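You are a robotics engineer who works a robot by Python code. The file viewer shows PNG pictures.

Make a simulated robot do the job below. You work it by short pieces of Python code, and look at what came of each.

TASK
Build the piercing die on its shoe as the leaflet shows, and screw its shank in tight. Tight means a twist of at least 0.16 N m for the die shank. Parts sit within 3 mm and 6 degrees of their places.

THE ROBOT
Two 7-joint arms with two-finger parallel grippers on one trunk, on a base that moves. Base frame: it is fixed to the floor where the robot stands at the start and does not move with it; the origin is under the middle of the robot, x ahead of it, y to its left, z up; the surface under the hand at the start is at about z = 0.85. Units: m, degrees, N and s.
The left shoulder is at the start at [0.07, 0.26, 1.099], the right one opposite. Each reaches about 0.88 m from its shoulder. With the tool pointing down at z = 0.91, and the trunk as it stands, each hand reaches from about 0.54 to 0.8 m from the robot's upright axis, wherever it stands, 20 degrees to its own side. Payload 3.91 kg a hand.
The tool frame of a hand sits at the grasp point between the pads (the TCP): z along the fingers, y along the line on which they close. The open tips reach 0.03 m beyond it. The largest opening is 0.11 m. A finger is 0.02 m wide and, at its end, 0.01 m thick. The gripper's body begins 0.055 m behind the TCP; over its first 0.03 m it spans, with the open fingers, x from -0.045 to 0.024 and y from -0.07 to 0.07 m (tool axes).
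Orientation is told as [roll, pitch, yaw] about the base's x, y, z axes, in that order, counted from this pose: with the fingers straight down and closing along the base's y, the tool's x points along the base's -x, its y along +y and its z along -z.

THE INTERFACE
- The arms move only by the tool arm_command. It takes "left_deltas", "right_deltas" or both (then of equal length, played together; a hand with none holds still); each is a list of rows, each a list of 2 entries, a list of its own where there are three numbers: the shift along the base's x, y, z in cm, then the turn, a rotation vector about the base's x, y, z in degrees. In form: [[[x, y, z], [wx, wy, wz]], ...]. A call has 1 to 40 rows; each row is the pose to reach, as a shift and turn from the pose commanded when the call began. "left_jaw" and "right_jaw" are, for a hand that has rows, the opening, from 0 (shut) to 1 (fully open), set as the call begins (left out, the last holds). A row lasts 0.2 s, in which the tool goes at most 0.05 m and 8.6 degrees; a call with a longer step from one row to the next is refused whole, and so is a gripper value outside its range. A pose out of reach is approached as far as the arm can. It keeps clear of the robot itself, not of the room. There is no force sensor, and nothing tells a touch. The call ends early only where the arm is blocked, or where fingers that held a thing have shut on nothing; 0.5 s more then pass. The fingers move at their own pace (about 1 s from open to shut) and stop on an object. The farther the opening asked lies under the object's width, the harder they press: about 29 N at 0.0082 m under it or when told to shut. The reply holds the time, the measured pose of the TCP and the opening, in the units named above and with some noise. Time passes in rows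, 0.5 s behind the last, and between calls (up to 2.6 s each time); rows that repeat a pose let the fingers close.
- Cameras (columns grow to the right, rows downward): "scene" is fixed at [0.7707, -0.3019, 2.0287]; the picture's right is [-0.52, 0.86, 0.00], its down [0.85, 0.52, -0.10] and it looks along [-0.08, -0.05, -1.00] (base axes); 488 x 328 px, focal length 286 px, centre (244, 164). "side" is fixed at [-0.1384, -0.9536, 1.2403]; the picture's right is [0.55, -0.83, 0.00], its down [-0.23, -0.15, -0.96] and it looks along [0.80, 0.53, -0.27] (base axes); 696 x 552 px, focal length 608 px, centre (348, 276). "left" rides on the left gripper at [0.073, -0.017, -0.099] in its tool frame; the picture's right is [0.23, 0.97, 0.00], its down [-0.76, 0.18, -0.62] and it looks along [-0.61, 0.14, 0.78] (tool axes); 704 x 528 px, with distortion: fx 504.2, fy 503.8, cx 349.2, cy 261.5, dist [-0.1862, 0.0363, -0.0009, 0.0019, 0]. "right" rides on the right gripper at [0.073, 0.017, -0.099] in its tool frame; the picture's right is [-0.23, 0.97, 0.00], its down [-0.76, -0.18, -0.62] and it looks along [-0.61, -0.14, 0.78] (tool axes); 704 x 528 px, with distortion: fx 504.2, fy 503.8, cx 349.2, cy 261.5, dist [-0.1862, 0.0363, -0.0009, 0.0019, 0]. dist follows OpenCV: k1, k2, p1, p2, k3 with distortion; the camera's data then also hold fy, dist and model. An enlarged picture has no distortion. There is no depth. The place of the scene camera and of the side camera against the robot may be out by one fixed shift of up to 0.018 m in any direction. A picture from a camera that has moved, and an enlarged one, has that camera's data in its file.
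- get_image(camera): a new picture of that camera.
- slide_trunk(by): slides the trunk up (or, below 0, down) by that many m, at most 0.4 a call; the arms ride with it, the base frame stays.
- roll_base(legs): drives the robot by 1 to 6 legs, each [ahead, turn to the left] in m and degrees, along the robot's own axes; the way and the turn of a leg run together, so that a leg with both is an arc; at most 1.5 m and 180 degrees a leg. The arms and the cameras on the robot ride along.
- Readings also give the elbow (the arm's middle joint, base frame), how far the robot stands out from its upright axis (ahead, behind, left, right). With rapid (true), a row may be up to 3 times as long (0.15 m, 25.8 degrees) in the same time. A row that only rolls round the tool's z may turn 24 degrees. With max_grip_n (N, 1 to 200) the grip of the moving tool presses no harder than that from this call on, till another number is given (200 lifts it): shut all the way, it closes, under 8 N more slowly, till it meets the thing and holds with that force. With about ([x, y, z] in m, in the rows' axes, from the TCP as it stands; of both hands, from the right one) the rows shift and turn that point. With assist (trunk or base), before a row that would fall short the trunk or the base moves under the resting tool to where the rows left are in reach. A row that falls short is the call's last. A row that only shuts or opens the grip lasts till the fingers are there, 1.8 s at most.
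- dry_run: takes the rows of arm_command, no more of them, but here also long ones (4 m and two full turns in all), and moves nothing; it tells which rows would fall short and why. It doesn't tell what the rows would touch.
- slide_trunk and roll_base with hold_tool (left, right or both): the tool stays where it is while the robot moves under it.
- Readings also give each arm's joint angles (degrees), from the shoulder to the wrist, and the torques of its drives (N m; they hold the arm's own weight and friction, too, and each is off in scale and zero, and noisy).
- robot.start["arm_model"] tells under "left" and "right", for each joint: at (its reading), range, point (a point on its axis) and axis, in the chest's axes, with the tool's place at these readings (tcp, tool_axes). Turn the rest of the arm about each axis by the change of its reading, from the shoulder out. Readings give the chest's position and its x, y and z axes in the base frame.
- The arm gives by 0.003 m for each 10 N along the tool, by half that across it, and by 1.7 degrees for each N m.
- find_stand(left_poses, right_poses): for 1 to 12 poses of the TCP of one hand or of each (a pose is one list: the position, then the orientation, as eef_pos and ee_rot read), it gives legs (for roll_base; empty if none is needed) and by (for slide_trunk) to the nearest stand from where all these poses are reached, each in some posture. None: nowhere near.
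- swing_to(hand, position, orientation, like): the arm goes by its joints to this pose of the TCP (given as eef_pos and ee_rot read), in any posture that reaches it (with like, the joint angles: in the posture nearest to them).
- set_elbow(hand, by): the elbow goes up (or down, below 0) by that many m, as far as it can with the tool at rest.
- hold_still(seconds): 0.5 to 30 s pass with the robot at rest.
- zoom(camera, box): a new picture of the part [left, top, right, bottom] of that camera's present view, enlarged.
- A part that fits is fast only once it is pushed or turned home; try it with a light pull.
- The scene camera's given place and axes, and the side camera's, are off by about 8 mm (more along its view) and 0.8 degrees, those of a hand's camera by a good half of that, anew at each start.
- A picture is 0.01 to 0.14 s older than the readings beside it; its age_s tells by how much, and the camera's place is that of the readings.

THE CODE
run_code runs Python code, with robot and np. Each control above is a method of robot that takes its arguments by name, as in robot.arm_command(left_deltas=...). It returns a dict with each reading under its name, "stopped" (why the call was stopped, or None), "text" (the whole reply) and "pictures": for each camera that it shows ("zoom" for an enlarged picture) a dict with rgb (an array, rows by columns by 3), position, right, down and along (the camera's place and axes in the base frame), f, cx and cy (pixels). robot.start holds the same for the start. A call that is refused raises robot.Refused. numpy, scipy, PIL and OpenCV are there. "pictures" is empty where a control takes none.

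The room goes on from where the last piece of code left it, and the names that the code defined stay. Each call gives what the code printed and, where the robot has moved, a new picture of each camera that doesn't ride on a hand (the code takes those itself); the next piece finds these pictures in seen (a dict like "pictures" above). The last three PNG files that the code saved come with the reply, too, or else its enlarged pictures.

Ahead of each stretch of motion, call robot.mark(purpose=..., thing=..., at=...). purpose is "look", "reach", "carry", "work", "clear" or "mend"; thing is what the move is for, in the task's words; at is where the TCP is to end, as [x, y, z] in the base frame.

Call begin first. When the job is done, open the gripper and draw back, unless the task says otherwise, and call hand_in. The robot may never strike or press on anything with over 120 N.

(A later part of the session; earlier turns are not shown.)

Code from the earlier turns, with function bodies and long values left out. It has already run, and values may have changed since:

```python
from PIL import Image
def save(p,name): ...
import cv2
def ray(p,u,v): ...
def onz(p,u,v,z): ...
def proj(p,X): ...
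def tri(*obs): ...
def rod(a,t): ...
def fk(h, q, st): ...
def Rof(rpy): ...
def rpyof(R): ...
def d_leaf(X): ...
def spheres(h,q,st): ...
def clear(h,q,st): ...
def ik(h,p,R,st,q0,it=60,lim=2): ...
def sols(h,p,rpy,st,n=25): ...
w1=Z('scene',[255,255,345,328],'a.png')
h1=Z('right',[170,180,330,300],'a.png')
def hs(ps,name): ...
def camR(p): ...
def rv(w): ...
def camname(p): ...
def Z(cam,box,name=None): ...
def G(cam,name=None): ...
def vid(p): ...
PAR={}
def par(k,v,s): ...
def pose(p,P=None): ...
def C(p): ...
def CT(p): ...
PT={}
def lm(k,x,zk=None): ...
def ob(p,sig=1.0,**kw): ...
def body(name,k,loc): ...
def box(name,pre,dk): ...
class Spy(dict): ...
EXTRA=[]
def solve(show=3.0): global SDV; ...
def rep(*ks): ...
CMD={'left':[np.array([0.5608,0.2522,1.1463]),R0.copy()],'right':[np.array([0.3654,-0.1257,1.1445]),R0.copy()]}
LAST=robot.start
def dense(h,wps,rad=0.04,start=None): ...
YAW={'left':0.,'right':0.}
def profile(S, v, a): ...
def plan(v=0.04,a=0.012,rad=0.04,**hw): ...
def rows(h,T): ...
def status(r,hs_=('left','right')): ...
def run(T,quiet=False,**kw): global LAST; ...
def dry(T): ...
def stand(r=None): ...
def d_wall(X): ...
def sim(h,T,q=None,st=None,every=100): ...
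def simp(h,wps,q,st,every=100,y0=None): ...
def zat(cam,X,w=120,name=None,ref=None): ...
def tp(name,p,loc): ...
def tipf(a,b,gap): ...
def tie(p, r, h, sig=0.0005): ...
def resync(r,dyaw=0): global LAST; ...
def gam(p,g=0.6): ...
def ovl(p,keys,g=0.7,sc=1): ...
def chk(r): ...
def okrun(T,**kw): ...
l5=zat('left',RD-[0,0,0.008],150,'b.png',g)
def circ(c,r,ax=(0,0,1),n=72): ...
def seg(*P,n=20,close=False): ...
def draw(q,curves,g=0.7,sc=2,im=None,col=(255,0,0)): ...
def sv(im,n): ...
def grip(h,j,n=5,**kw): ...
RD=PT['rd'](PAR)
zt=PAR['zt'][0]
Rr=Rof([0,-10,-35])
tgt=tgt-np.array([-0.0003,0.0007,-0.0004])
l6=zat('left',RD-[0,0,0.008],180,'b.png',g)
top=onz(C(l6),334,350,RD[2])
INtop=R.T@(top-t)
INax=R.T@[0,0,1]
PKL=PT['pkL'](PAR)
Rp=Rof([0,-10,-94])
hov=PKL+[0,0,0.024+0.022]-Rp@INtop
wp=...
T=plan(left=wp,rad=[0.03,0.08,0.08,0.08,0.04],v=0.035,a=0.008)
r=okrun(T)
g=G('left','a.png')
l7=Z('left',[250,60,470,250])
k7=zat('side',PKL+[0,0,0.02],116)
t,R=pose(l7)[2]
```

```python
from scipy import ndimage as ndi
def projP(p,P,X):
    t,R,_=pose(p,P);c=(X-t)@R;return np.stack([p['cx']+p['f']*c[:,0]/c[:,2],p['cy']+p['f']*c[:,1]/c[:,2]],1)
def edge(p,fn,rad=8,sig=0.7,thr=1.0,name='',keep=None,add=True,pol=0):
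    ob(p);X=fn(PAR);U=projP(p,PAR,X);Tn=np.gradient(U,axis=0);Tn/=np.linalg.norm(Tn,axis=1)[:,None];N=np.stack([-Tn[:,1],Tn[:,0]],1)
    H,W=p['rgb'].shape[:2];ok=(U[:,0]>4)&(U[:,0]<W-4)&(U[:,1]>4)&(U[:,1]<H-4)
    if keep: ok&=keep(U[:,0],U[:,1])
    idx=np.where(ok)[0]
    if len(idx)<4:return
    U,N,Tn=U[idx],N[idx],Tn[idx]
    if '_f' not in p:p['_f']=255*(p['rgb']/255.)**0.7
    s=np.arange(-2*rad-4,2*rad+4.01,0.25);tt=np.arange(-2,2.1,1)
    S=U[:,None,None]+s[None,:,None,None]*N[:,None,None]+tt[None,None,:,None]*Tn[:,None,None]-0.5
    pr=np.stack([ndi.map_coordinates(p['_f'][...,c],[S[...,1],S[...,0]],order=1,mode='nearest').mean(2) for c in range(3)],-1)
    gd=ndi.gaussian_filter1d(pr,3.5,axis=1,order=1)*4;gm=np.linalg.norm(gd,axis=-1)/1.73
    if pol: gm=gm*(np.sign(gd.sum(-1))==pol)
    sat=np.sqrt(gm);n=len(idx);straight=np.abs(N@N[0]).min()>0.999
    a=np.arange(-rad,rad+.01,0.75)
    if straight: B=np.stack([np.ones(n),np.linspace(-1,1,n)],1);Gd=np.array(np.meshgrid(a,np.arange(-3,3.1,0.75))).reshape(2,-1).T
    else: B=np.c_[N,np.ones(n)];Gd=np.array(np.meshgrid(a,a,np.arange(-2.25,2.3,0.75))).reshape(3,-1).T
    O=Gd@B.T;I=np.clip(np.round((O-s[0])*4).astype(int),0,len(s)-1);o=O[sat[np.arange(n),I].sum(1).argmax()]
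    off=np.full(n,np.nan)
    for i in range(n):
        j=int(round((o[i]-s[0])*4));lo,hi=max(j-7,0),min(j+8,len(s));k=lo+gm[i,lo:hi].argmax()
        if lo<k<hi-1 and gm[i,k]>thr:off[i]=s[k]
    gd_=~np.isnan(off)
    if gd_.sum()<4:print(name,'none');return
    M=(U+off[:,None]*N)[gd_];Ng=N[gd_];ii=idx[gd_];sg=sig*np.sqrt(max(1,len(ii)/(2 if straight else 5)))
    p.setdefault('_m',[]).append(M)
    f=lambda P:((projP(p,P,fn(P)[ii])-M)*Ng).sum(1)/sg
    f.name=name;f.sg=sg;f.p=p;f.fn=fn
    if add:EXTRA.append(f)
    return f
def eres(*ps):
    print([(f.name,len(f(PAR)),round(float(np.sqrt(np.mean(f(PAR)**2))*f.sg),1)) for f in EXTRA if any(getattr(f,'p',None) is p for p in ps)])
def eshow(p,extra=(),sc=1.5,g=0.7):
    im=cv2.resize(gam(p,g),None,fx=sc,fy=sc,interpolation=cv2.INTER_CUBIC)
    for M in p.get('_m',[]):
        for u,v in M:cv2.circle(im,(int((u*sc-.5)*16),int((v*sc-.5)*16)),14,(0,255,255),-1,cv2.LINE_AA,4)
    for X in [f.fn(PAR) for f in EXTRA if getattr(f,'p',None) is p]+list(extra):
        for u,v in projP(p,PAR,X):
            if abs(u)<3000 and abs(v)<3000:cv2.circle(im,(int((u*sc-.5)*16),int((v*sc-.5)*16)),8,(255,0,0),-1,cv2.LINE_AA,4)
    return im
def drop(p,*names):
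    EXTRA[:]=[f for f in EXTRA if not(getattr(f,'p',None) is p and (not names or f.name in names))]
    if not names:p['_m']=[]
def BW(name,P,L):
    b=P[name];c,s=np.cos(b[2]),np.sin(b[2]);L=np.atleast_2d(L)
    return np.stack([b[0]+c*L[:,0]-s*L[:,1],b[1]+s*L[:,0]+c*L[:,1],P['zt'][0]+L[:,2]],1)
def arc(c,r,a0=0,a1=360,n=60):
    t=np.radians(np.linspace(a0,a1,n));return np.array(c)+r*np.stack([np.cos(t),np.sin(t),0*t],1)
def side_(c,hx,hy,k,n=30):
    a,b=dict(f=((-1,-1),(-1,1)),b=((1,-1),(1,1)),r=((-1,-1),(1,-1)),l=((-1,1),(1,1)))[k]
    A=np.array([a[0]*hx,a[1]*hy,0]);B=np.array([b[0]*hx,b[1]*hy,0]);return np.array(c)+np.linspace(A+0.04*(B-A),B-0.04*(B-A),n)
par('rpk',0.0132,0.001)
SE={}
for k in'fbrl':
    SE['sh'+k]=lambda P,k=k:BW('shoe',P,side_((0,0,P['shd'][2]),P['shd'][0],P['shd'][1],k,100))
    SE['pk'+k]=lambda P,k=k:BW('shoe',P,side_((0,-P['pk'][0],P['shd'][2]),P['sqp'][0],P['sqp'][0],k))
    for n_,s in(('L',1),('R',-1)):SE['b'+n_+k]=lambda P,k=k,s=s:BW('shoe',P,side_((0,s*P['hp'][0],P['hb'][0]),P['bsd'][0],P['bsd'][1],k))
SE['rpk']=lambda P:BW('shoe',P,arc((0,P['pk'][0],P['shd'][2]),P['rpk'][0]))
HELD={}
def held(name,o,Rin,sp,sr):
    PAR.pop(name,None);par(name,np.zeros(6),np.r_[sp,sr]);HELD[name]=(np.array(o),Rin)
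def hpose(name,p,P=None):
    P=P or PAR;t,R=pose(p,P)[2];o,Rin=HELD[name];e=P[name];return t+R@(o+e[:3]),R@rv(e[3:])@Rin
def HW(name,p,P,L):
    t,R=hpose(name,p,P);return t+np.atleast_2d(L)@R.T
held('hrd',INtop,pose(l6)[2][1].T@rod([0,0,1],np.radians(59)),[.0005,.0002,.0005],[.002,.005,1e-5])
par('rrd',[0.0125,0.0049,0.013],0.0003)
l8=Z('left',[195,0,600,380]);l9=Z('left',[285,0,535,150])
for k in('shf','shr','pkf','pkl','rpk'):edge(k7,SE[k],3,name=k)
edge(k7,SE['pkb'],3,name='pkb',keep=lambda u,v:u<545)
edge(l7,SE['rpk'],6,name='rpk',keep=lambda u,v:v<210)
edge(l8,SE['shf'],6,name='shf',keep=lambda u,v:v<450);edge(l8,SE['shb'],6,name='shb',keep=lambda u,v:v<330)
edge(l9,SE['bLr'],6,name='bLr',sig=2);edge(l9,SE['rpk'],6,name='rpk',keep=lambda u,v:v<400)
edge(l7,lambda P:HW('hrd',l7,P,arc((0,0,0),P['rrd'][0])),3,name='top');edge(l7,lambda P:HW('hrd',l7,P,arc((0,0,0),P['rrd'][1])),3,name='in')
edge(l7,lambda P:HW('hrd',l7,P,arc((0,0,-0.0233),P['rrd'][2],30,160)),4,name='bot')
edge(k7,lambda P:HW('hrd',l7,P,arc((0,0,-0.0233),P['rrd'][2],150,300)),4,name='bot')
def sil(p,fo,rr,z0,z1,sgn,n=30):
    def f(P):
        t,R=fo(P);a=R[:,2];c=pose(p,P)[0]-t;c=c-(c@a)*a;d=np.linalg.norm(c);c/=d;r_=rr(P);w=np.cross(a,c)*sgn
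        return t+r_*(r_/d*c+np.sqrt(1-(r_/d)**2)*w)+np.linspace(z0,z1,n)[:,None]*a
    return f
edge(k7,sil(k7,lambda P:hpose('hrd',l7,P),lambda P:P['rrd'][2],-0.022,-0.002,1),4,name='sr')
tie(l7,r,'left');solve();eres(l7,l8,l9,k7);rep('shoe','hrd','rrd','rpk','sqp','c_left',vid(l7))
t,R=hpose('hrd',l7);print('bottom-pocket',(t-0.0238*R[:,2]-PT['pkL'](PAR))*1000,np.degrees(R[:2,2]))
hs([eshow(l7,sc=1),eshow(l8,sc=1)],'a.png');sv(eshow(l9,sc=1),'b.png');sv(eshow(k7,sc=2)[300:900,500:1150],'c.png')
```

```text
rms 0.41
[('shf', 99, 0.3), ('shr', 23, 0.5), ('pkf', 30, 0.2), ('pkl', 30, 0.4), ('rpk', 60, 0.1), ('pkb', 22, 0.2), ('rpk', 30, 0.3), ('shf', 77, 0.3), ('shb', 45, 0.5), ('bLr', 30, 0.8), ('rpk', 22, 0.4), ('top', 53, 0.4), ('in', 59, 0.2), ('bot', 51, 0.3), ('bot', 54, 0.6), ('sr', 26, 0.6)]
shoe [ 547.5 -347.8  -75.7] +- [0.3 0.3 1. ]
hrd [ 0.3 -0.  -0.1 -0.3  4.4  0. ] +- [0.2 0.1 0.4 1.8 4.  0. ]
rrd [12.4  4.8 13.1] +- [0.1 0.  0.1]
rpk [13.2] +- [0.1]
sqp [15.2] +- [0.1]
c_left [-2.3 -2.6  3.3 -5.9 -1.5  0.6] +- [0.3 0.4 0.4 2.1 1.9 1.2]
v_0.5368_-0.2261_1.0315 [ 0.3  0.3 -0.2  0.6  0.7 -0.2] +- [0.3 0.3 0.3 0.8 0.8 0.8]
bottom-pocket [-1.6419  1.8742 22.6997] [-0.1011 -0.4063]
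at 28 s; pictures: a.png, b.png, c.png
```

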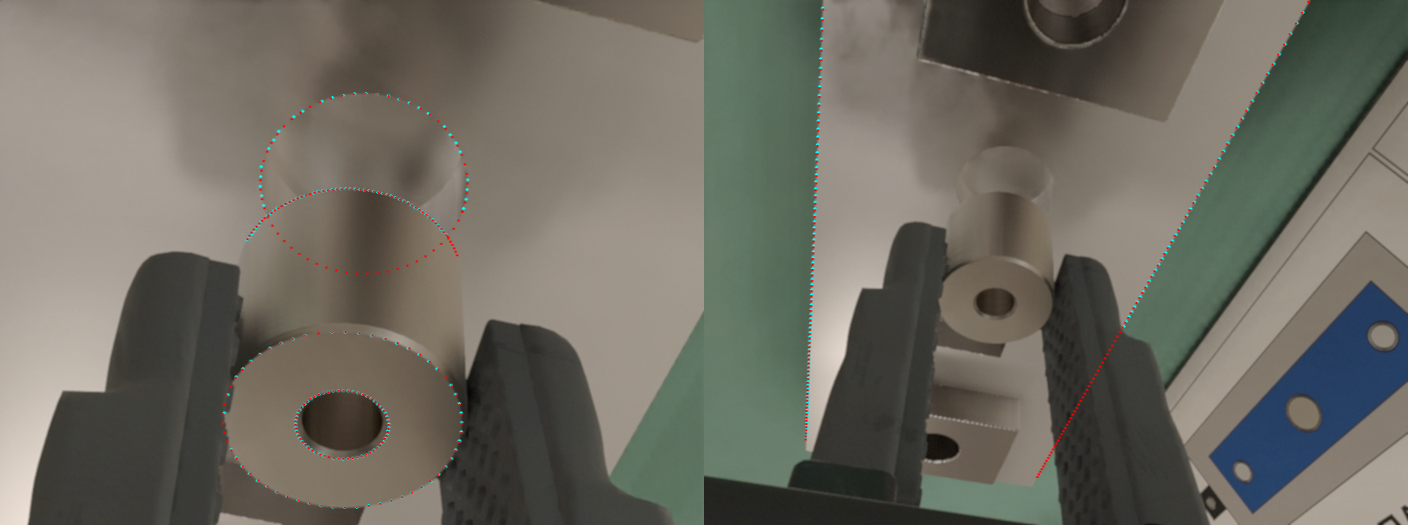

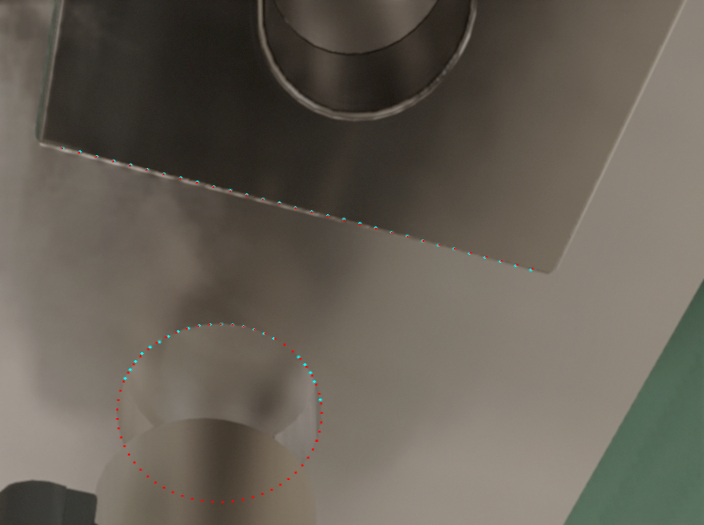

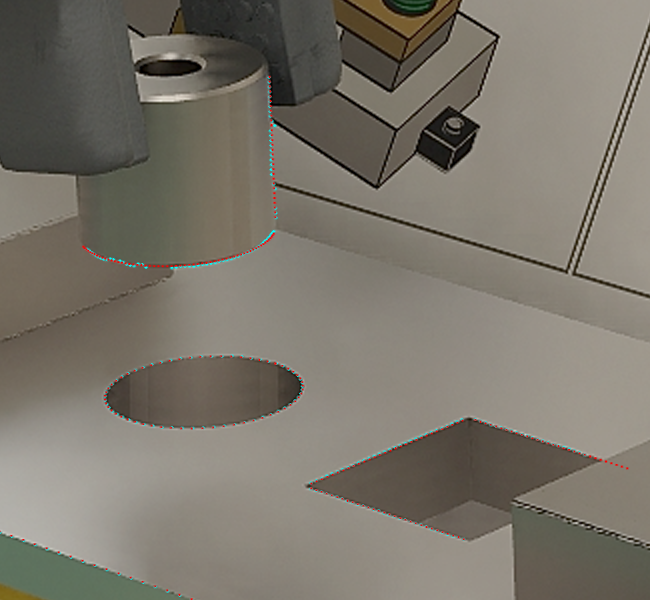

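```python
def cur(h):
    t=np.r_[CMD[h][0],rpyof(CMD[h][1])];t[5]+=360*np.round((YAW[h]-t[5])/360);return t
def nudge(h,*ds,v=0.02,a=0.005,rad=0.004,hold=0,**kw):
    w=[cur(h)+np.r_[np.array(d[:3])/1000,d[3:] if len(d)>3 else [0,0,0]] for d in ds]
    T=plan(v=v,a=a,rad=rad,**{h:w})
    if hold:T[h]=np.vstack([T[h]]+[T[h][-1:]]*hold)
    return run(T,**kw)
r=nudge('left',[1.64,-1.87,-10,0,0.3,0],[1.64,-1.87,-19.7,0,0.3,0])
m1=Z('left',[250,60,470,250]);m2=Z('left',[150,0,650,380]);m3=Z('left',[270,0,560,150]);k8=zat('side',PKL+[0,0,0.02],116)
edge(m1,SE['rpk'],6,name='rpk',keep=lambda u,v:v<190)
edge(m2,SE['shf'],5,name='shf',keep=lambda u,v:v<450);edge(m2,SE['shb'],5,name='shb',keep=lambda u,v:v<330)
edge(m3,SE['bLr'],8,name='bLr',sig=2)
tie(m1,r,'left');solve()
edge(k8,sil(k8,lambda P:hpose('hrd',m1,P),lambda P:P['rrd'][2],-0.022,-0.002,1),3,name='sr')
edge(k8,lambda P:HW('hrd',m1,P,arc((0,0,-0.0233),P['rrd'][2],150,300)),2,name='bot')
solve();eres(m1,m2,m3,k8);rep(vid(m1))
t,R=hpose('hrd',m1);print('bottom-pocket',(t-0.0238*R[:,2]-PT['pkL'](PAR))*1000,np.degrees(R[:2,2]))
hs([eshow(m1,sc=1),eshow(m3,sc=1)],'a.png');sv(eshow(k8,sc=2)[300:900,500:1150],'c.png')
```

```text
left t 29.3 [0.5504, -0.3189, 0.9259] [-0.1, -9.8, -93.9] err mm [-0.9 -0.1 -0.7] gap 0.0249 
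   q [80.8, 25.9, -112.1, 114.4, -60.4, -23.8, 122.9] tq [19.11, 1.52, 4.52, 1.54, 0.32, -0.29, -0.18] chest [0.1373, -0.1294, 1.3426]
rms 0.4
rms 0.39
[('rpk', 10, 0.2), ('shf', 70, 0.3), ('shb', 39, 0.2), ('bLr', 27, 0.7), ('sr', 30, 0.3), ('bot', 60, 0.3)]
v_0.5389_-0.2276_1.0103 [ 0.3  0.2  0.4  0.7  1.  -0.3] +- [0.2 0.2 0.2 0.8 0.8 0.8]
bottom-pocket [0.6617 0.6148 2.4069] [-0.1324 -0.3477]
at 29 s; pictures: scene, side, a.png, c.png
```

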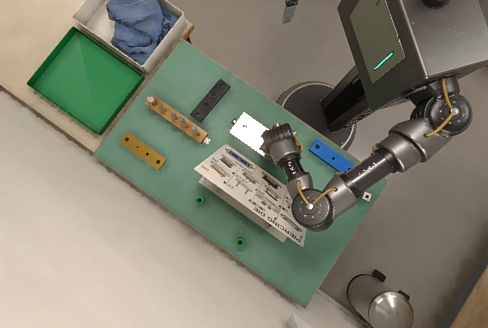

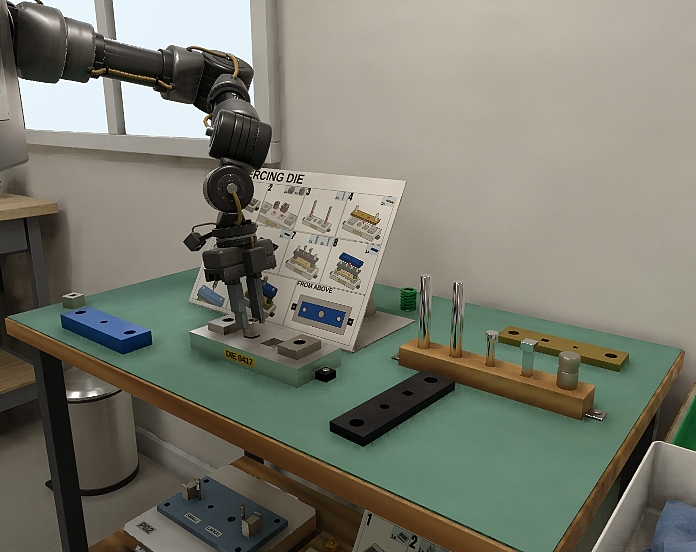

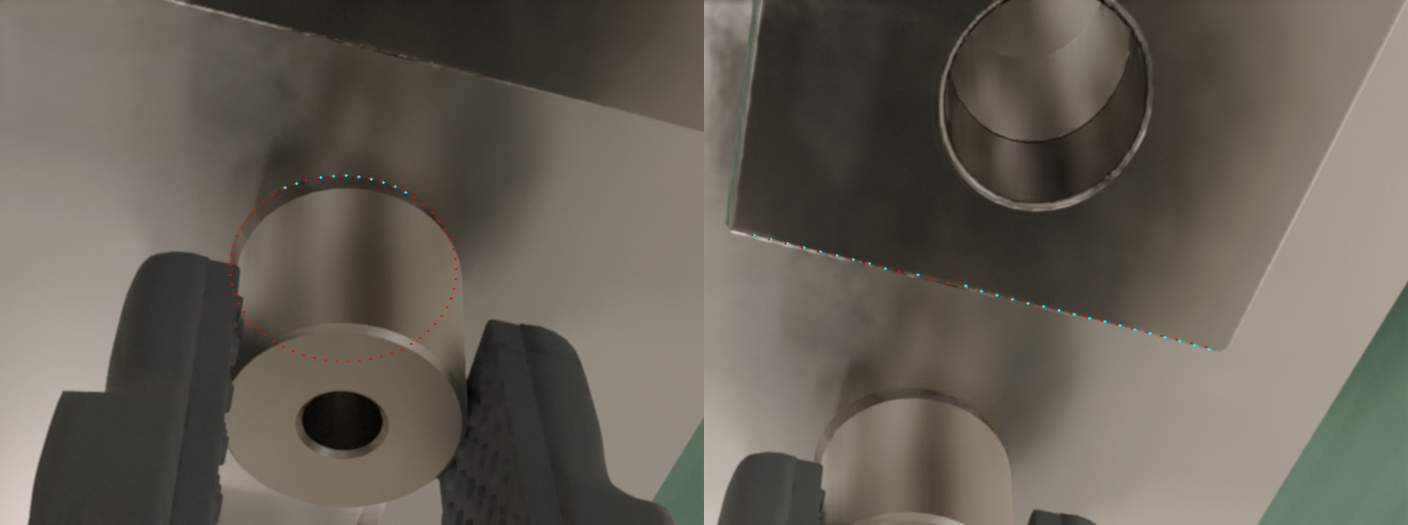

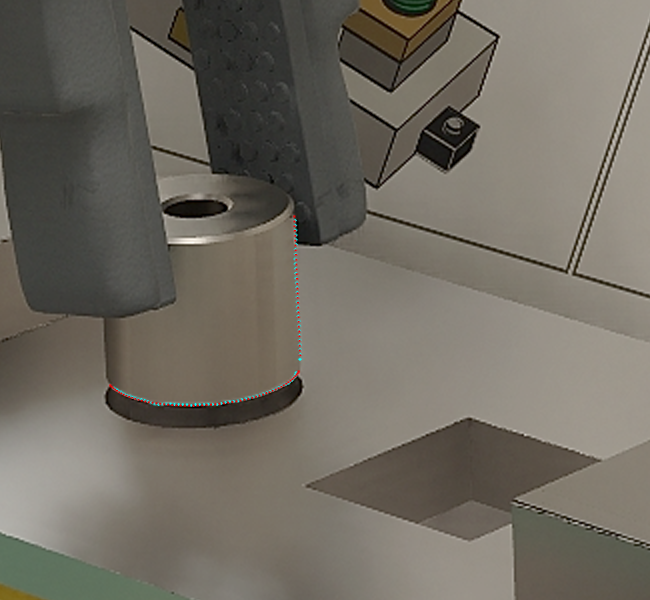

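```python
def force(h,ra,rb):
    p,R,P,A=fk(h,rb[h+'_joint angles'],stand(rb));J=np.cross(A,p-P)
    d=np.array(rb[h+'_joint torques'])-np.array(ra[h+'_joint torques']);w=1/np.array([.6,.6,.4,.4,.15,.15,.1])
    return (-np.linalg.lstsq(J*w[:,None],d*w,rcond=None)[0]).round(1)
r0=r
r=nudge('left',[-0.66,-0.6,-1.2],[-0.66,-0.6,-6.4],v=0.002,a=0.002,rad=0.0005);print('F',force('left',r0,r))
m1=Z('left',[250,60,470,250]);k8=zat('side',PKL+[0,0,0.02],116)
t,R=hpose('hrd',m1);print('bottom-pocket',(t-0.0238*R[:,2]-PT['pkL'](PAR))*1000)
X=[HW('hrd',m1,PAR,arc((0,0,0),0.0124)),SE['rpk'](PAR)]
hs([eshow(m1,X,sc=1),eshow(k8,X,sc=2)[350:875,450:1000]],'a.png')
```

```text
left t 30.5 [0.5501, -0.3175, 0.92] [-0.1, -9.8, -93.9] err mm [-0.6  1.9 -0.2] gap 0.0249 
   q [80.0, 25.7, -112.3, 113.7, -60.0, -24.3, 122.2] tq [18.97, 0.89, 4.48, 1.57, 0.31, -0.13, -0.18] chest [0.1372, -0.1294, 1.3425]
F [ 0.6 -0.2  0.1]
bottom-pocket [-1.0873 -0.412  -3.1128]
at 31 s; pictures: scene, side, a.png
```

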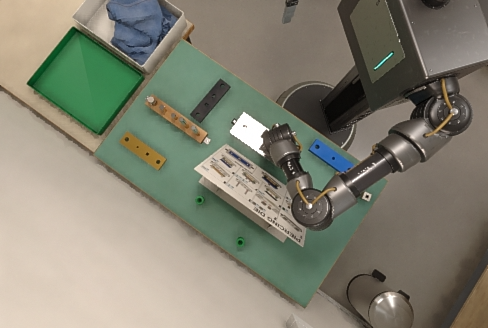

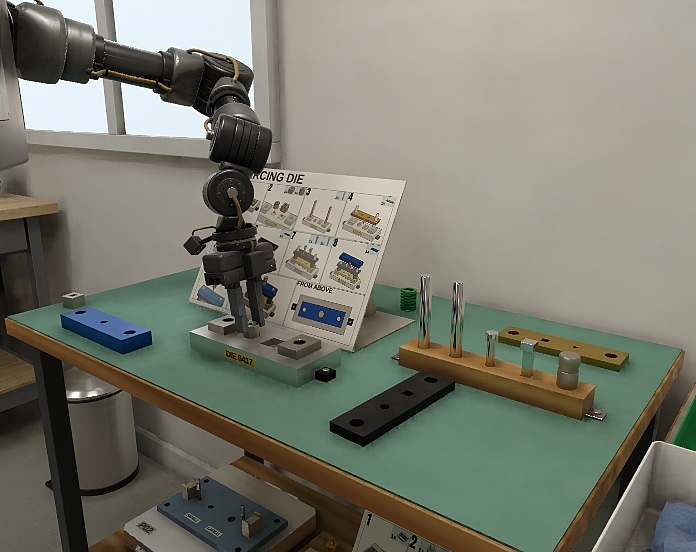

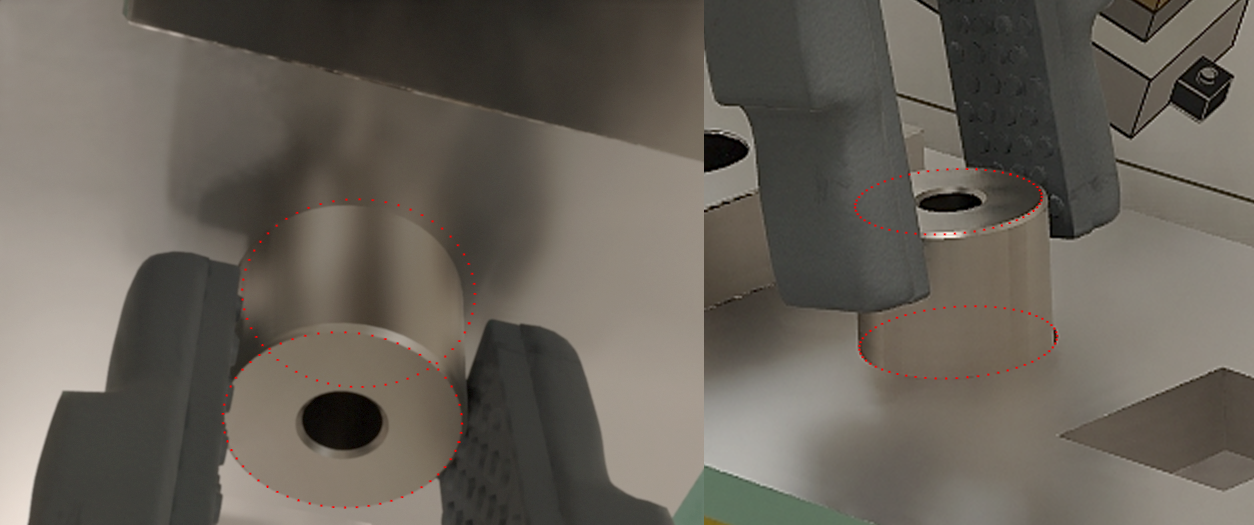

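```python
robot.mark(purpose='work',thing='round die button',at=(CMD['left'][0]-[0,0,0.008]).round(4).tolist())
r=nudge('left',[0,0,-13],v=0.003,a=0.002);print('F',force('left',r0,r))
m1=Z('left',[250,60,470,250]);k8=zat('side',PKL+[0,0,0.02],116)
t,R=hpose('hrd',m1);print('bottom-pocket',(t-0.0238*R[:,2]-PT['pkL'](PAR))*1000)
PKL=PT['pkL'](PAR)
hs([eshow(m1,[HW('hrd',m1,PAR,arc((0,0,0),0.0124)),SE['rpk'](PAR)],sc=1),eshow(k8,[arc(PKL+[0,0,0.0119],0.0124)],sc=2)[350:875,450:1000]],'a.png')
```

```text
left t 32.0 [0.5508, -0.3181, 0.9138] [0.0, -9.9, -93.9] err mm [0.1 1.3 6.6] gap 0.0249 
   q [78.8, 25.6, -112.4, 112.4, -59.1, -24.9, 120.8] tq [14.68, 1.14, 2.85, 1.13, 0.1, -0.28, -0.14] chest [0.1367, -0.1282, 1.3441]
F [0.6 0.9 9.9]
bottom-pocket [  0.307   -0.3879 -11.2856]
at 32 s; pictures: scene, side, a.png
```

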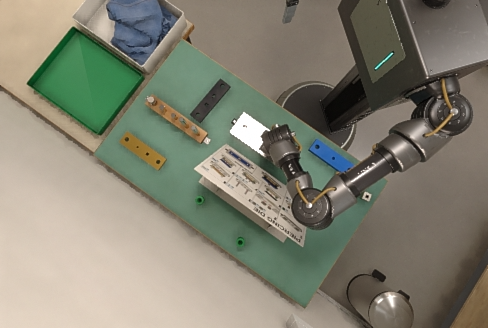

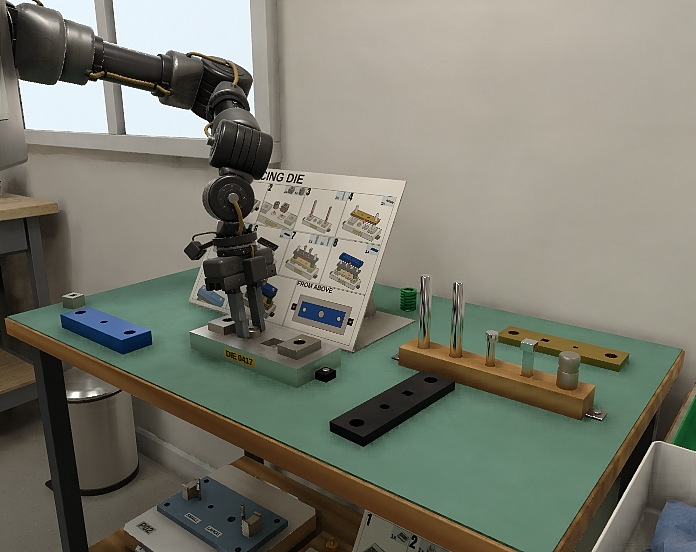

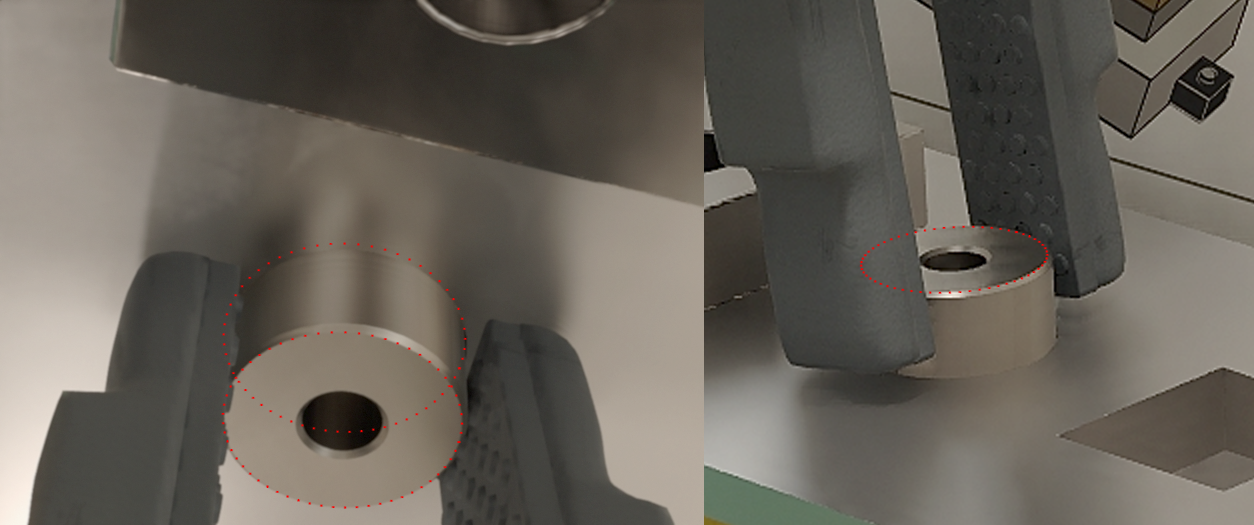

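```python
kp=k8
r=nudge('left',[0,0,8],v=0.003,a=0.003);print('F',force('left',r0,r))
k8=zat('side',PKL+[0,0,0.02],116);m1=Z('left',[250,60,470,250])
hs([eshow(m1,[HW('hrd',m1,PAR,arc((0,0,0),0.0124)),SE['rpk'](PAR)],sc=1),eshow(k8,[arc(PKL+[0,0,0.0119],0.0124)],sc=2)[350:875,450:1000]],'a.png')
```

```text
left t 33.1 [0.5507, -0.3172, 0.9163] [-0.1, -9.8, -93.9] err mm [0.  2.2 1.1] gap 0.0249 
   q [79.3, 25.7, -112.1, 113.0, -59.7, -24.6, 121.5] tq [19.82, 1.06, 4.64, 1.94, 0.07, -0.29, -0.08] chest [0.1382, -0.1287, 1.3427]
F [-0.2 -1.2 -2.5]
at 33 s; pictures: scene, side, a.png
```

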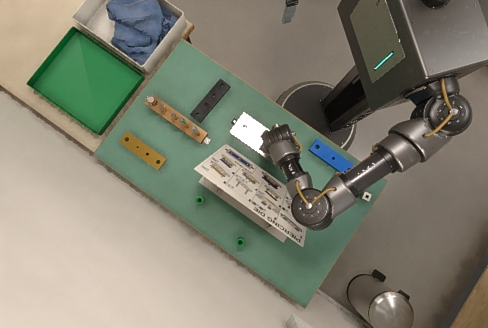

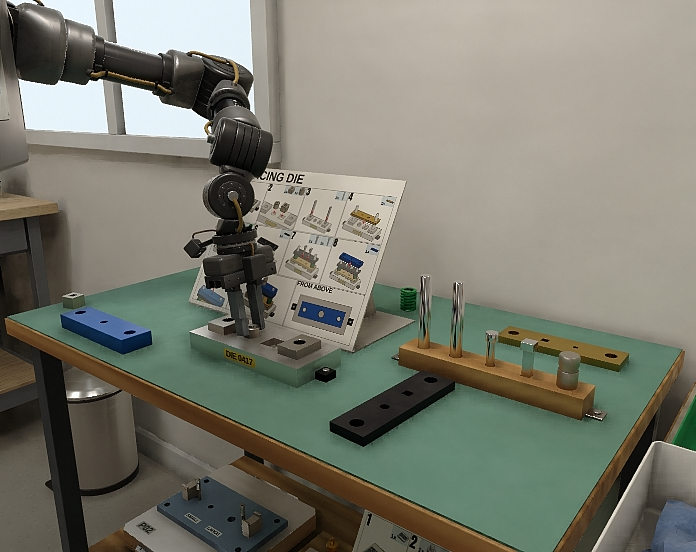

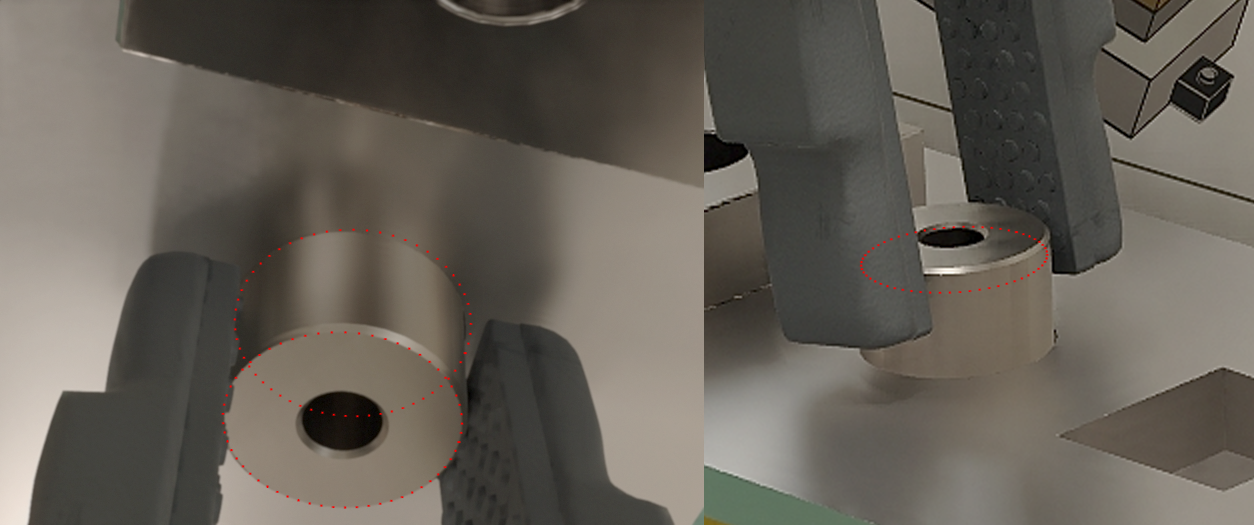

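```python
r=nudge('left',[0,0,10.5],v=0.005,a=0.004)
r=nudge('left',[0,0,-13.7-14],v=0.004,a=0.002,hold=1);print('F',force('left',r0,r))
kp=zat('side',PKL+[0,0,0.02],116);mp=Z('left',[250,60,470,250])
hs([eshow(mp,[HW('hrd',mp,PAR,arc((0,0,0),0.0124)),SE['rpk'](PAR)],sc=1),eshow(kp,[arc(PKL+[0,0,0.0119],0.0124)],sc=2)[350:875,450:1000]],'a.png')
```

```text
left t 34.0 [0.5502, -0.3185, 0.9264] [-0.1, -9.8, -93.9] err mm [-0.5  0.9  0.7] gap 0.0249 
   q [80.4, 25.9, -111.6, 114.3, -60.9, -23.9, 122.9] tq [19.67, 0.57, 4.51, 1.46, 0.16, -0.18, -0.15] chest [0.1382, -0.1287, 1.3428]
left t 36.0 [0.5485, -0.3183, 0.9105] [0.0, -10.1, -94.1] err mm [-2.2  1.1 12.5] gap 0.0249 
   q [78.2, 25.9, -111.7, 111.8, -59.3, -24.8, 119.8] tq [8.31, 0.52, -0.13, -0.09, -0.03, -0.06, -0.12] chest [0.1355, -0.1268, 1.3429]
F [ 1.9  2.8 26.2]
at 36 s; pictures: scene, side, a.png
```

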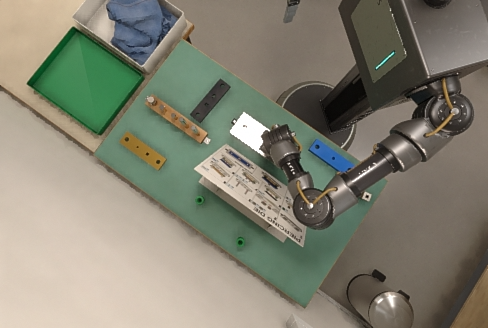

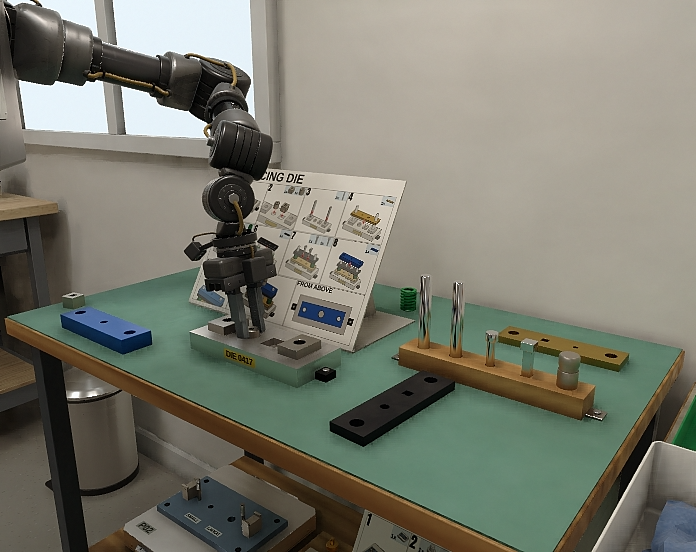

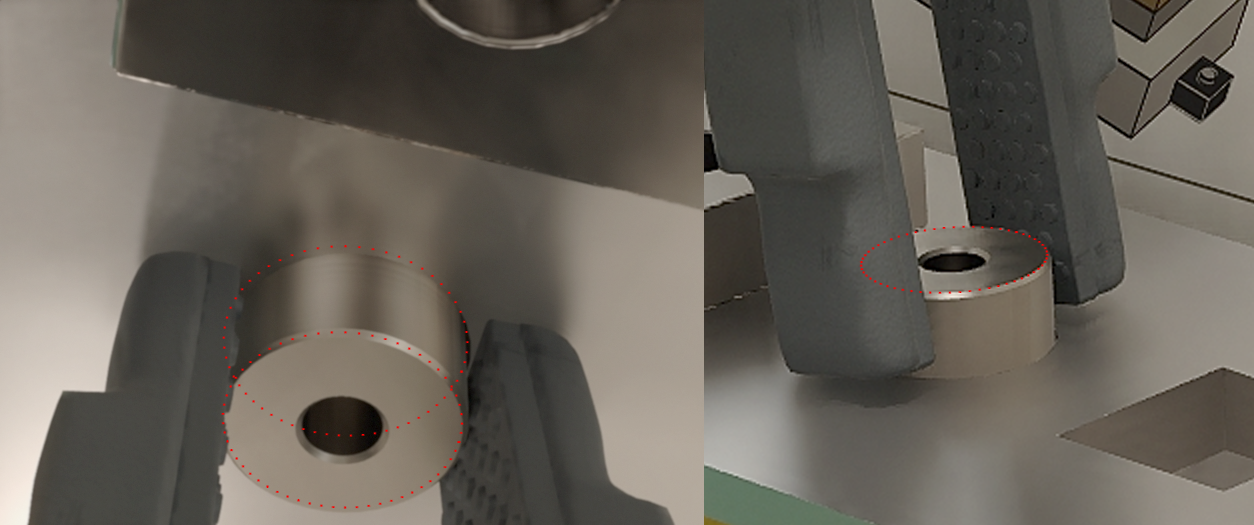

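```python
r=nudge('left',[0,0,14.8],v=0.005,a=0.003);print('F',force('left',r0,r))
k8=zat('side',PKL+[0,0,0.02],116);m1=Z('left',[250,60,470,250])
hs([eshow(m1,[SE['rpk'](PAR)],sc=1),eshow(k8,[arc(PKL+[0,0,0.0119],0.0124)],sc=2)[350:875,450:1000]],'a.png')
```

```text
left t 37.4 [0.5493, -0.3181, 0.913] [-0.1, -9.8, -94.0] err mm [-1.4  1.3  0.2] gap 0.0249 
   q [78.6, 25.7, -111.5, 112.5, -60.1, -24.7, 120.8] tq [19.71, 1.01, 4.44, 1.73, 0.11, -0.19, -0.12] chest [0.1374, -0.1287, 1.3433]
F [ 0.  -1.1 -1.7]
at 37 s; pictures: scene, side, a.png
```

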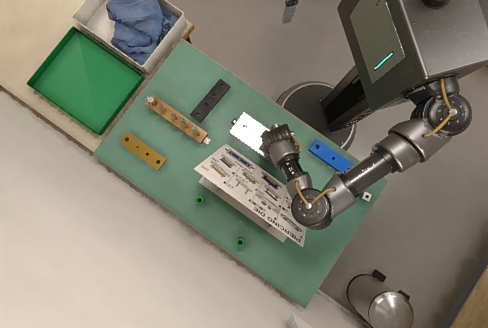

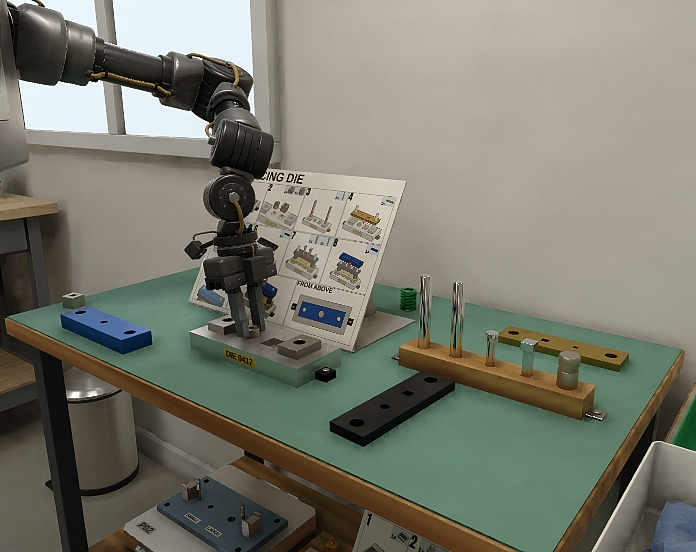

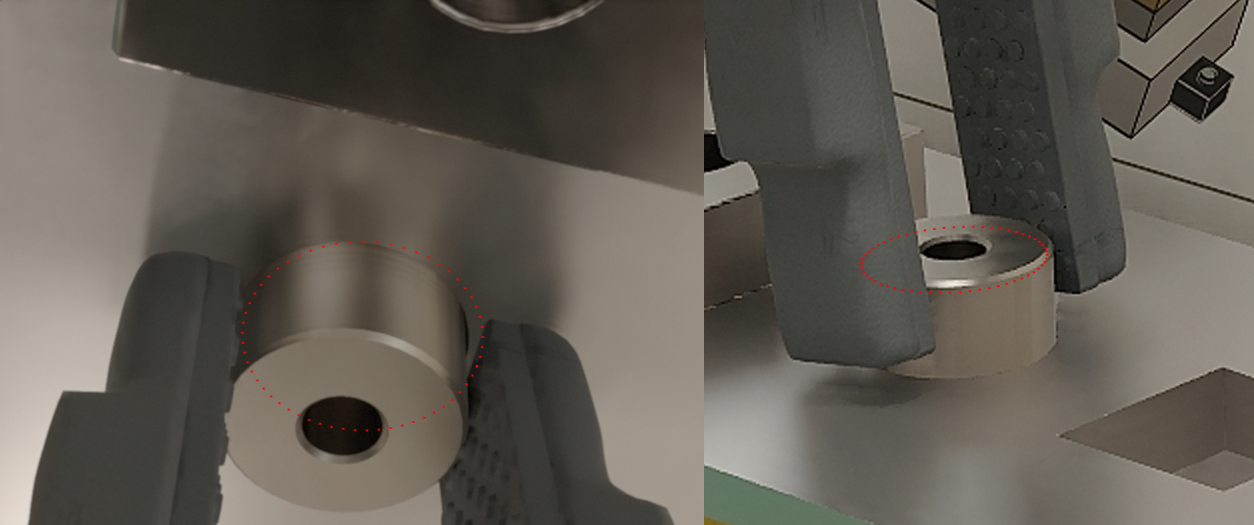

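```python
X=[arc(PKL-[0,0,0.012],0.0132)]
hs([eshow(l7,X,sc=2)[150:600,450:1000],eshow(h1,X,sc=3)[850:1300,100:600]],'a.png')
```

```text
at 37 s; pictures: a.png
```

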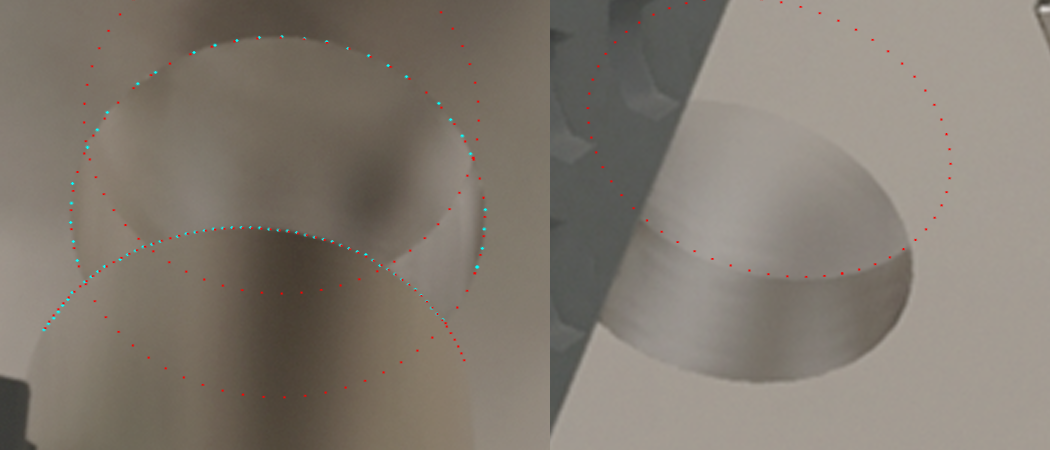

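```python
ql=np.array(LAST['left_joint angles']);qr=np.array(LAST['right_joint angles'])
ql=simp('left',[[0.55,-0.32,0.98,0,-10,-94],[0.62,-0.2,1.06,-110]],ql,stand(),y0=-94)
for st in([0.12,-0.33,-5,1.34],[0.12,-0.36,0,1.34],[0.12,-0.40,0,1.34]):
    print(st,'L: sq, pocket',fk('left',ql,st)[0]);q=simp('left',[[0.53,0.12,1.0,-82],[0.527,0.136,0.894,-82]],ql,st,y0=-70)
    q=simp('left',[[0.53,0.12,0.98,-82],[0.57,-0.1,0.98,-88],[0.546,-0.373,0.98,-94],[0.546,-0.373,0.912,-94]],q,st)
    for y in(-94,-184):
        print(' R: pil1, holeL',y);q=simp('right',[[0.66,-0.577,1.1,y],[0.66,-0.577,0.98,y]],qr,st,y0=st[2])
        q=simp('right',[[0.66,-0.577,1.06,y],[0.553,-0.268,1.06,y],[0.553,-0.268,0.98,y]],q,st)
    s2_=[st[0],st[1],30,1.34]
    print(' R h30: gold, place');q=simp('right',[[0.83,-0.74,1.1,-94],[0.834,-0.739,0.882,-94]],q,s2_,y0=-154)
    q=simp('right',[[0.83,-0.74,1.08,-94],[0.62,-0.6,1.08,-184],[0.5475,-0.348,1.08,-274],[0.5475,-0.348,0.93,-274]],q,s2_)
```

```text
end [ 101   44 -110  131  -75   -3  109] margins [69 49 36 13  9 91 45] clear [0.06  0.187] elbow [ 0.74 -0.01  1.39] bad []
[0.12, -0.33, -5, 1.34] L: sq, pocket [ 0.5435 -0.0879  1.0567]
  end [  82   71 -122  106  -53  -12   44] margins [ 70  68  25  13   9 103  64] clear [0.149 0.388] elbow [0.39 0.26 1.3 ] bad []
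  end [  81   -3 -113   91  -68   -9   95] margins [ 76  20  26  22  11 103  71] clear [0.054 0.342] elbow [ 0.58 -0.16  1.27] bad []
 R: pil1, holeL -94
  end [  92   22 -114   86  -67    3 -116] margins [30 44 33 26  0 65  2] clear [0.057 0.265] elbow [ 0.52 -0.74  1.34] bad []
  end [  89  -17 -109   81  -71    1  -83] margins [ 71   6  33  47   8 107  56] clear [0.054 0.265] elbow [ 0.53 -0.49  1.32] bad []
 R: pil1, holeL -184
  end [  89   23 -110   85  -70    1  -28] margins [30 44 37 26  0 65  2] clear [0.063 0.232] elbow [ 0.52 -0.74  1.33] bad []
  end [  87  -16 -106   80  -74   -1    6] margins [ 73   7  38  48   4 109 144] clear [0.065 0.232] elbow [ 0.53 -0.49  1.31] bad []
 R h30: gold, place
  end [  80   64 -132   53  -43   24 -144] margins [49  8 14 18  1 91 18] clear [0.011 0.08 ] elbow [ 0.63 -0.71  1.29] bad []
  end [  99   20 -146  127  -39  -21  126] margins [27 43  0  0  0 92 19] clear [0.064 0.08 ] elbow [ 0.68 -0.44  1.37] bad [11, 12, 13, 14, 15, 16, 17, 23, 24, 25]
[0.12, -0.36, 0, 1.34] L: sq, pocket [ 0.5208 -0.0819  1.0567]
  end [  83   66 -120   99  -54   -8   39] margins [ 70  68  27  13   9 107  65] clear [0.164 0.398] elbow [0.37 0.23 1.3 ] bad []
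  end [  81   -4 -112   90  -68   -9   90] margins [ 76  19  27  28  11 106  76] clear [0.054 0.368] elbow [ 0.56 -0.16  1.27] bad []
 R: pil1, holeL -94
  end [  92   26 -114   92  -67    1 -110] margins [30 44 33 25  0 65  2] clear [0.057 0.265] elbow [ 0.54 -0.76  1.34] bad []
  end [  89  -16 -109   81  -71    2  -79] margins [ 71   7  34  43   8 108  62] clear [0.054 0.265] elbow [ 0.55 -0.49  1.32] bad []
 R: pil1, holeL -184
  end [  89   26 -110   91  -70   -1  -21] margins [30 44 37 25  0 65  2] clear [0.063 0.232] elbow [ 0.54 -0.76  1.33] bad []
  end [  87  -15 -107   81  -74    0   10] margins [ 73   8  38  44   5 110 151] clear [0.066 0.232] elbow [ 0.55 -0.49  1.31] bad []
 R h30: gold, place
  end [  79   63 -127   57  -46   19 -143] margins [54  9 20 20  0 96 22] clear [0.015 0.08 ] elbow [ 0.63 -0.74  1.29] bad []
  end [  93   23 -132  123  -52  -19  127] margins [37 46  9  1  1 96 23] clear [0.064 0.08 ] elbow [ 0.68 -0.48  1.34] bad []
[0.12, -0.4, 0, 1.34] L: sq, pocket [ 0.5208 -0.1219  1.0567]
  end [  83   68 -121   93  -53   -5   33] margins [ 69  68  26  13   9 110  65] clear [0.16  0.398] elbow [0.35 0.2  1.3 ] bad []
  end [  81    2 -112   96  -68  -11   90] margins [ 75  25  26  29  12 104  77] clear [0.054 0.374] elbow [ 0.56 -0.16  1.27] bad []
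 R: pil1, holeL -94
  end [  91   21 -113   90  -67    1 -106] margins [30 44 34 26  0 65  2] clear [0.057 0.265] elbow [ 0.55 -0.77  1.34] bad []
  end [  89  -22 -110   72  -71    5  -81] margins [ 71   1  34  47   8 106  66] clear [0.054 0.265] elbow [ 0.53 -0.49  1.32] bad []
 R: pil1, holeL -184
  end [  89   21 -109   90  -71   -1  -17] margins [30 44 38 26  0 65  2] clear [0.063 0.232] elbow [ 0.55 -0.77  1.32] bad []
  end [  87  -22 -108   71  -73    3    7] margins [ 73   1  38  48   5 108 155] clear [0.066 0.232] elbow [ 0.53 -0.49  1.31] bad []
 R h30: gold, place
  end [  80   62 -125   61  -48   15 -139] margins [ 56   3  22  22   1 100  29] clear [0.023 0.08 ] elbow [ 0.64 -0.77  1.29] bad []
  end [  87   22 -120  118  -63  -17  127] margins [54 45 22  3  0 98 30] clear [0.064 0.08 ] elbow [ 0.68 -0.51  1.3 ] bad []
at 37 s; pictures: none, as the robot has not moved
```

```python
r=nudge('left',[0,0,-3],v=0.003,a=0.003,quiet=True)
robot.mark(purpose='clear',thing='round die button',at=[0.62,-0.2,1.06])
r=grip('left',0.42,n=1,quiet=True);print(r['left_finger_gap'])
r=okrun(plan(left=[[0.55,-0.315,0.99,0,-8,-94],[0.62,-0.2,1.06,-120]],a=0.008))
k8=zat('side',PKL+[0,0,0.02],116);sv(eshow(k8,[arc(PKL+[0,0,0.0119],0.0124)],sc=1),'a.png')
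robot.mark(purpose='mend',thing='square die button',at=[0.5275,0.136,0.894])
r=robot.roll_base(legs=[[0,-50.6],[0.234,0],[0,99]]);resync(r,48.4);chk(r)
```

```text
0.0457
left t 41.5 [0.6197, -0.1986, 1.0619] [-0.1, 0.0, -120.0] err mm [-0.3  1.4  1.9] gap 0.0461 
   q [104.5, 42.8, -115.2, 132.0, -71.6, -2.0, 99.8] tq [16.76, -0.99, 3.91, 0.11, -0.34, -0.09, -0.09] chest [0.1382, -0.128, 1.3407]
left t 50.0 [0.489, -0.043, 1.0614] [-0.1, 0.0, -70.7] err mm [0. 0. 0.] gap 0.0461 
   q [104.4, 42.8, -115.0, 132.1, -71.7, -2.1, 99.9] tq [17.19, -0.96, 3.86, 0.48, -0.33, -0.09, -0.1] chest [0.1214, -0.3622, 1.3423]
right t 50.0 [0.499, -0.4497, 1.392] [0.0, 0.0, 6.0] err mm [0. 0. 0.] gap 0.11 
   q [140.5, 21.2, -89.7, 116.2, -84.2, 50.4, -172.1] tq [11.91, -0.48, 5.38, -6.81, -0.01, -0.04, -0.03] chest [0.1214, -0.3622, 1.3423]
base [0.1239, -0.364, 6.1] [0.459, 0.284, 0.573, 0.425] {'left': np.float64(-70.7), 'right': np.float64(6.0)}
at 50 s; pictures: scene, side, a.png
```

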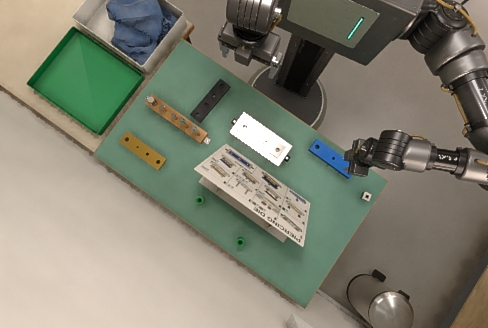

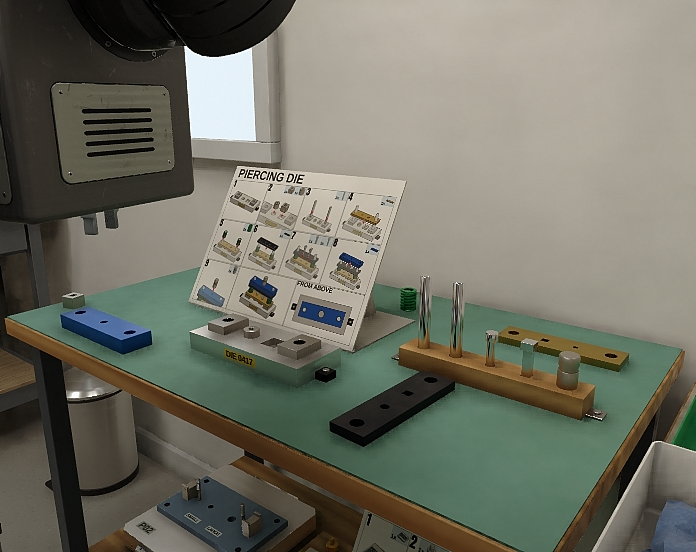

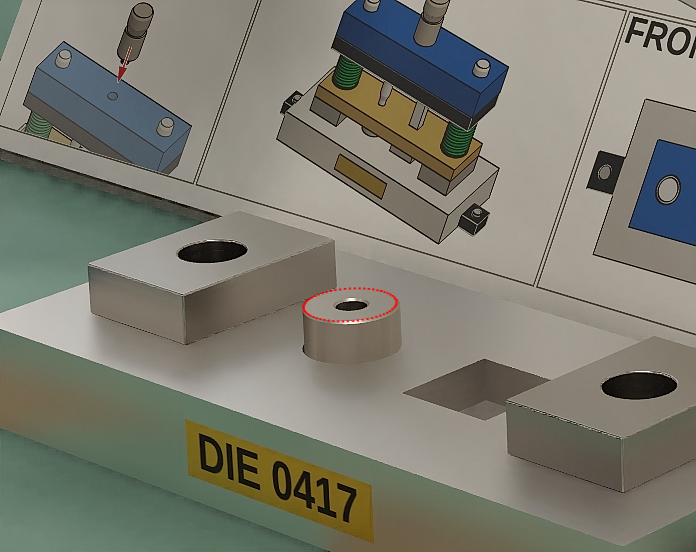

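```python
print(PAR['sq'])
robot.mark(purpose='reach',thing='square die button',at=[0.5275,0.136,0.893])
r=okrun(plan(left=[[0.526,0.13,0.99,-81.8],[0.5275,0.1362,0.93,-81.8],[0.5275,0.1362,0.8932,-81.8]],rad=0.06))
l10=Z('left',[250,100,490,280]);print(pose(l10)[2][0])
sv(eshow(l10,[BW('sq',PAR,side_((0,0,z),0.0146,0.0146,k)) for k in'fbrl' for z in(0,0.0238)],sc=1),'a.png')
```

```text
[0.5278 0.1354 0.1445]
left t 52.4 [0.5272, 0.1355, 0.8925] [-0.1, 0.0, -81.7] err mm [-0.3 -0.7 -0.7] gap 0.0461 
   q [85.6, 55.3, -124.4, 94.4, -52.2, -5.1, 40.4] tq [15.77, 2.26, 3.86, 0.25, -0.19, -0.23, -0.16] chest [0.1209, -0.3608, 1.3409]
[0.5265 0.1353 0.8925]
at 52 s; pictures: scene, side, a.png
```

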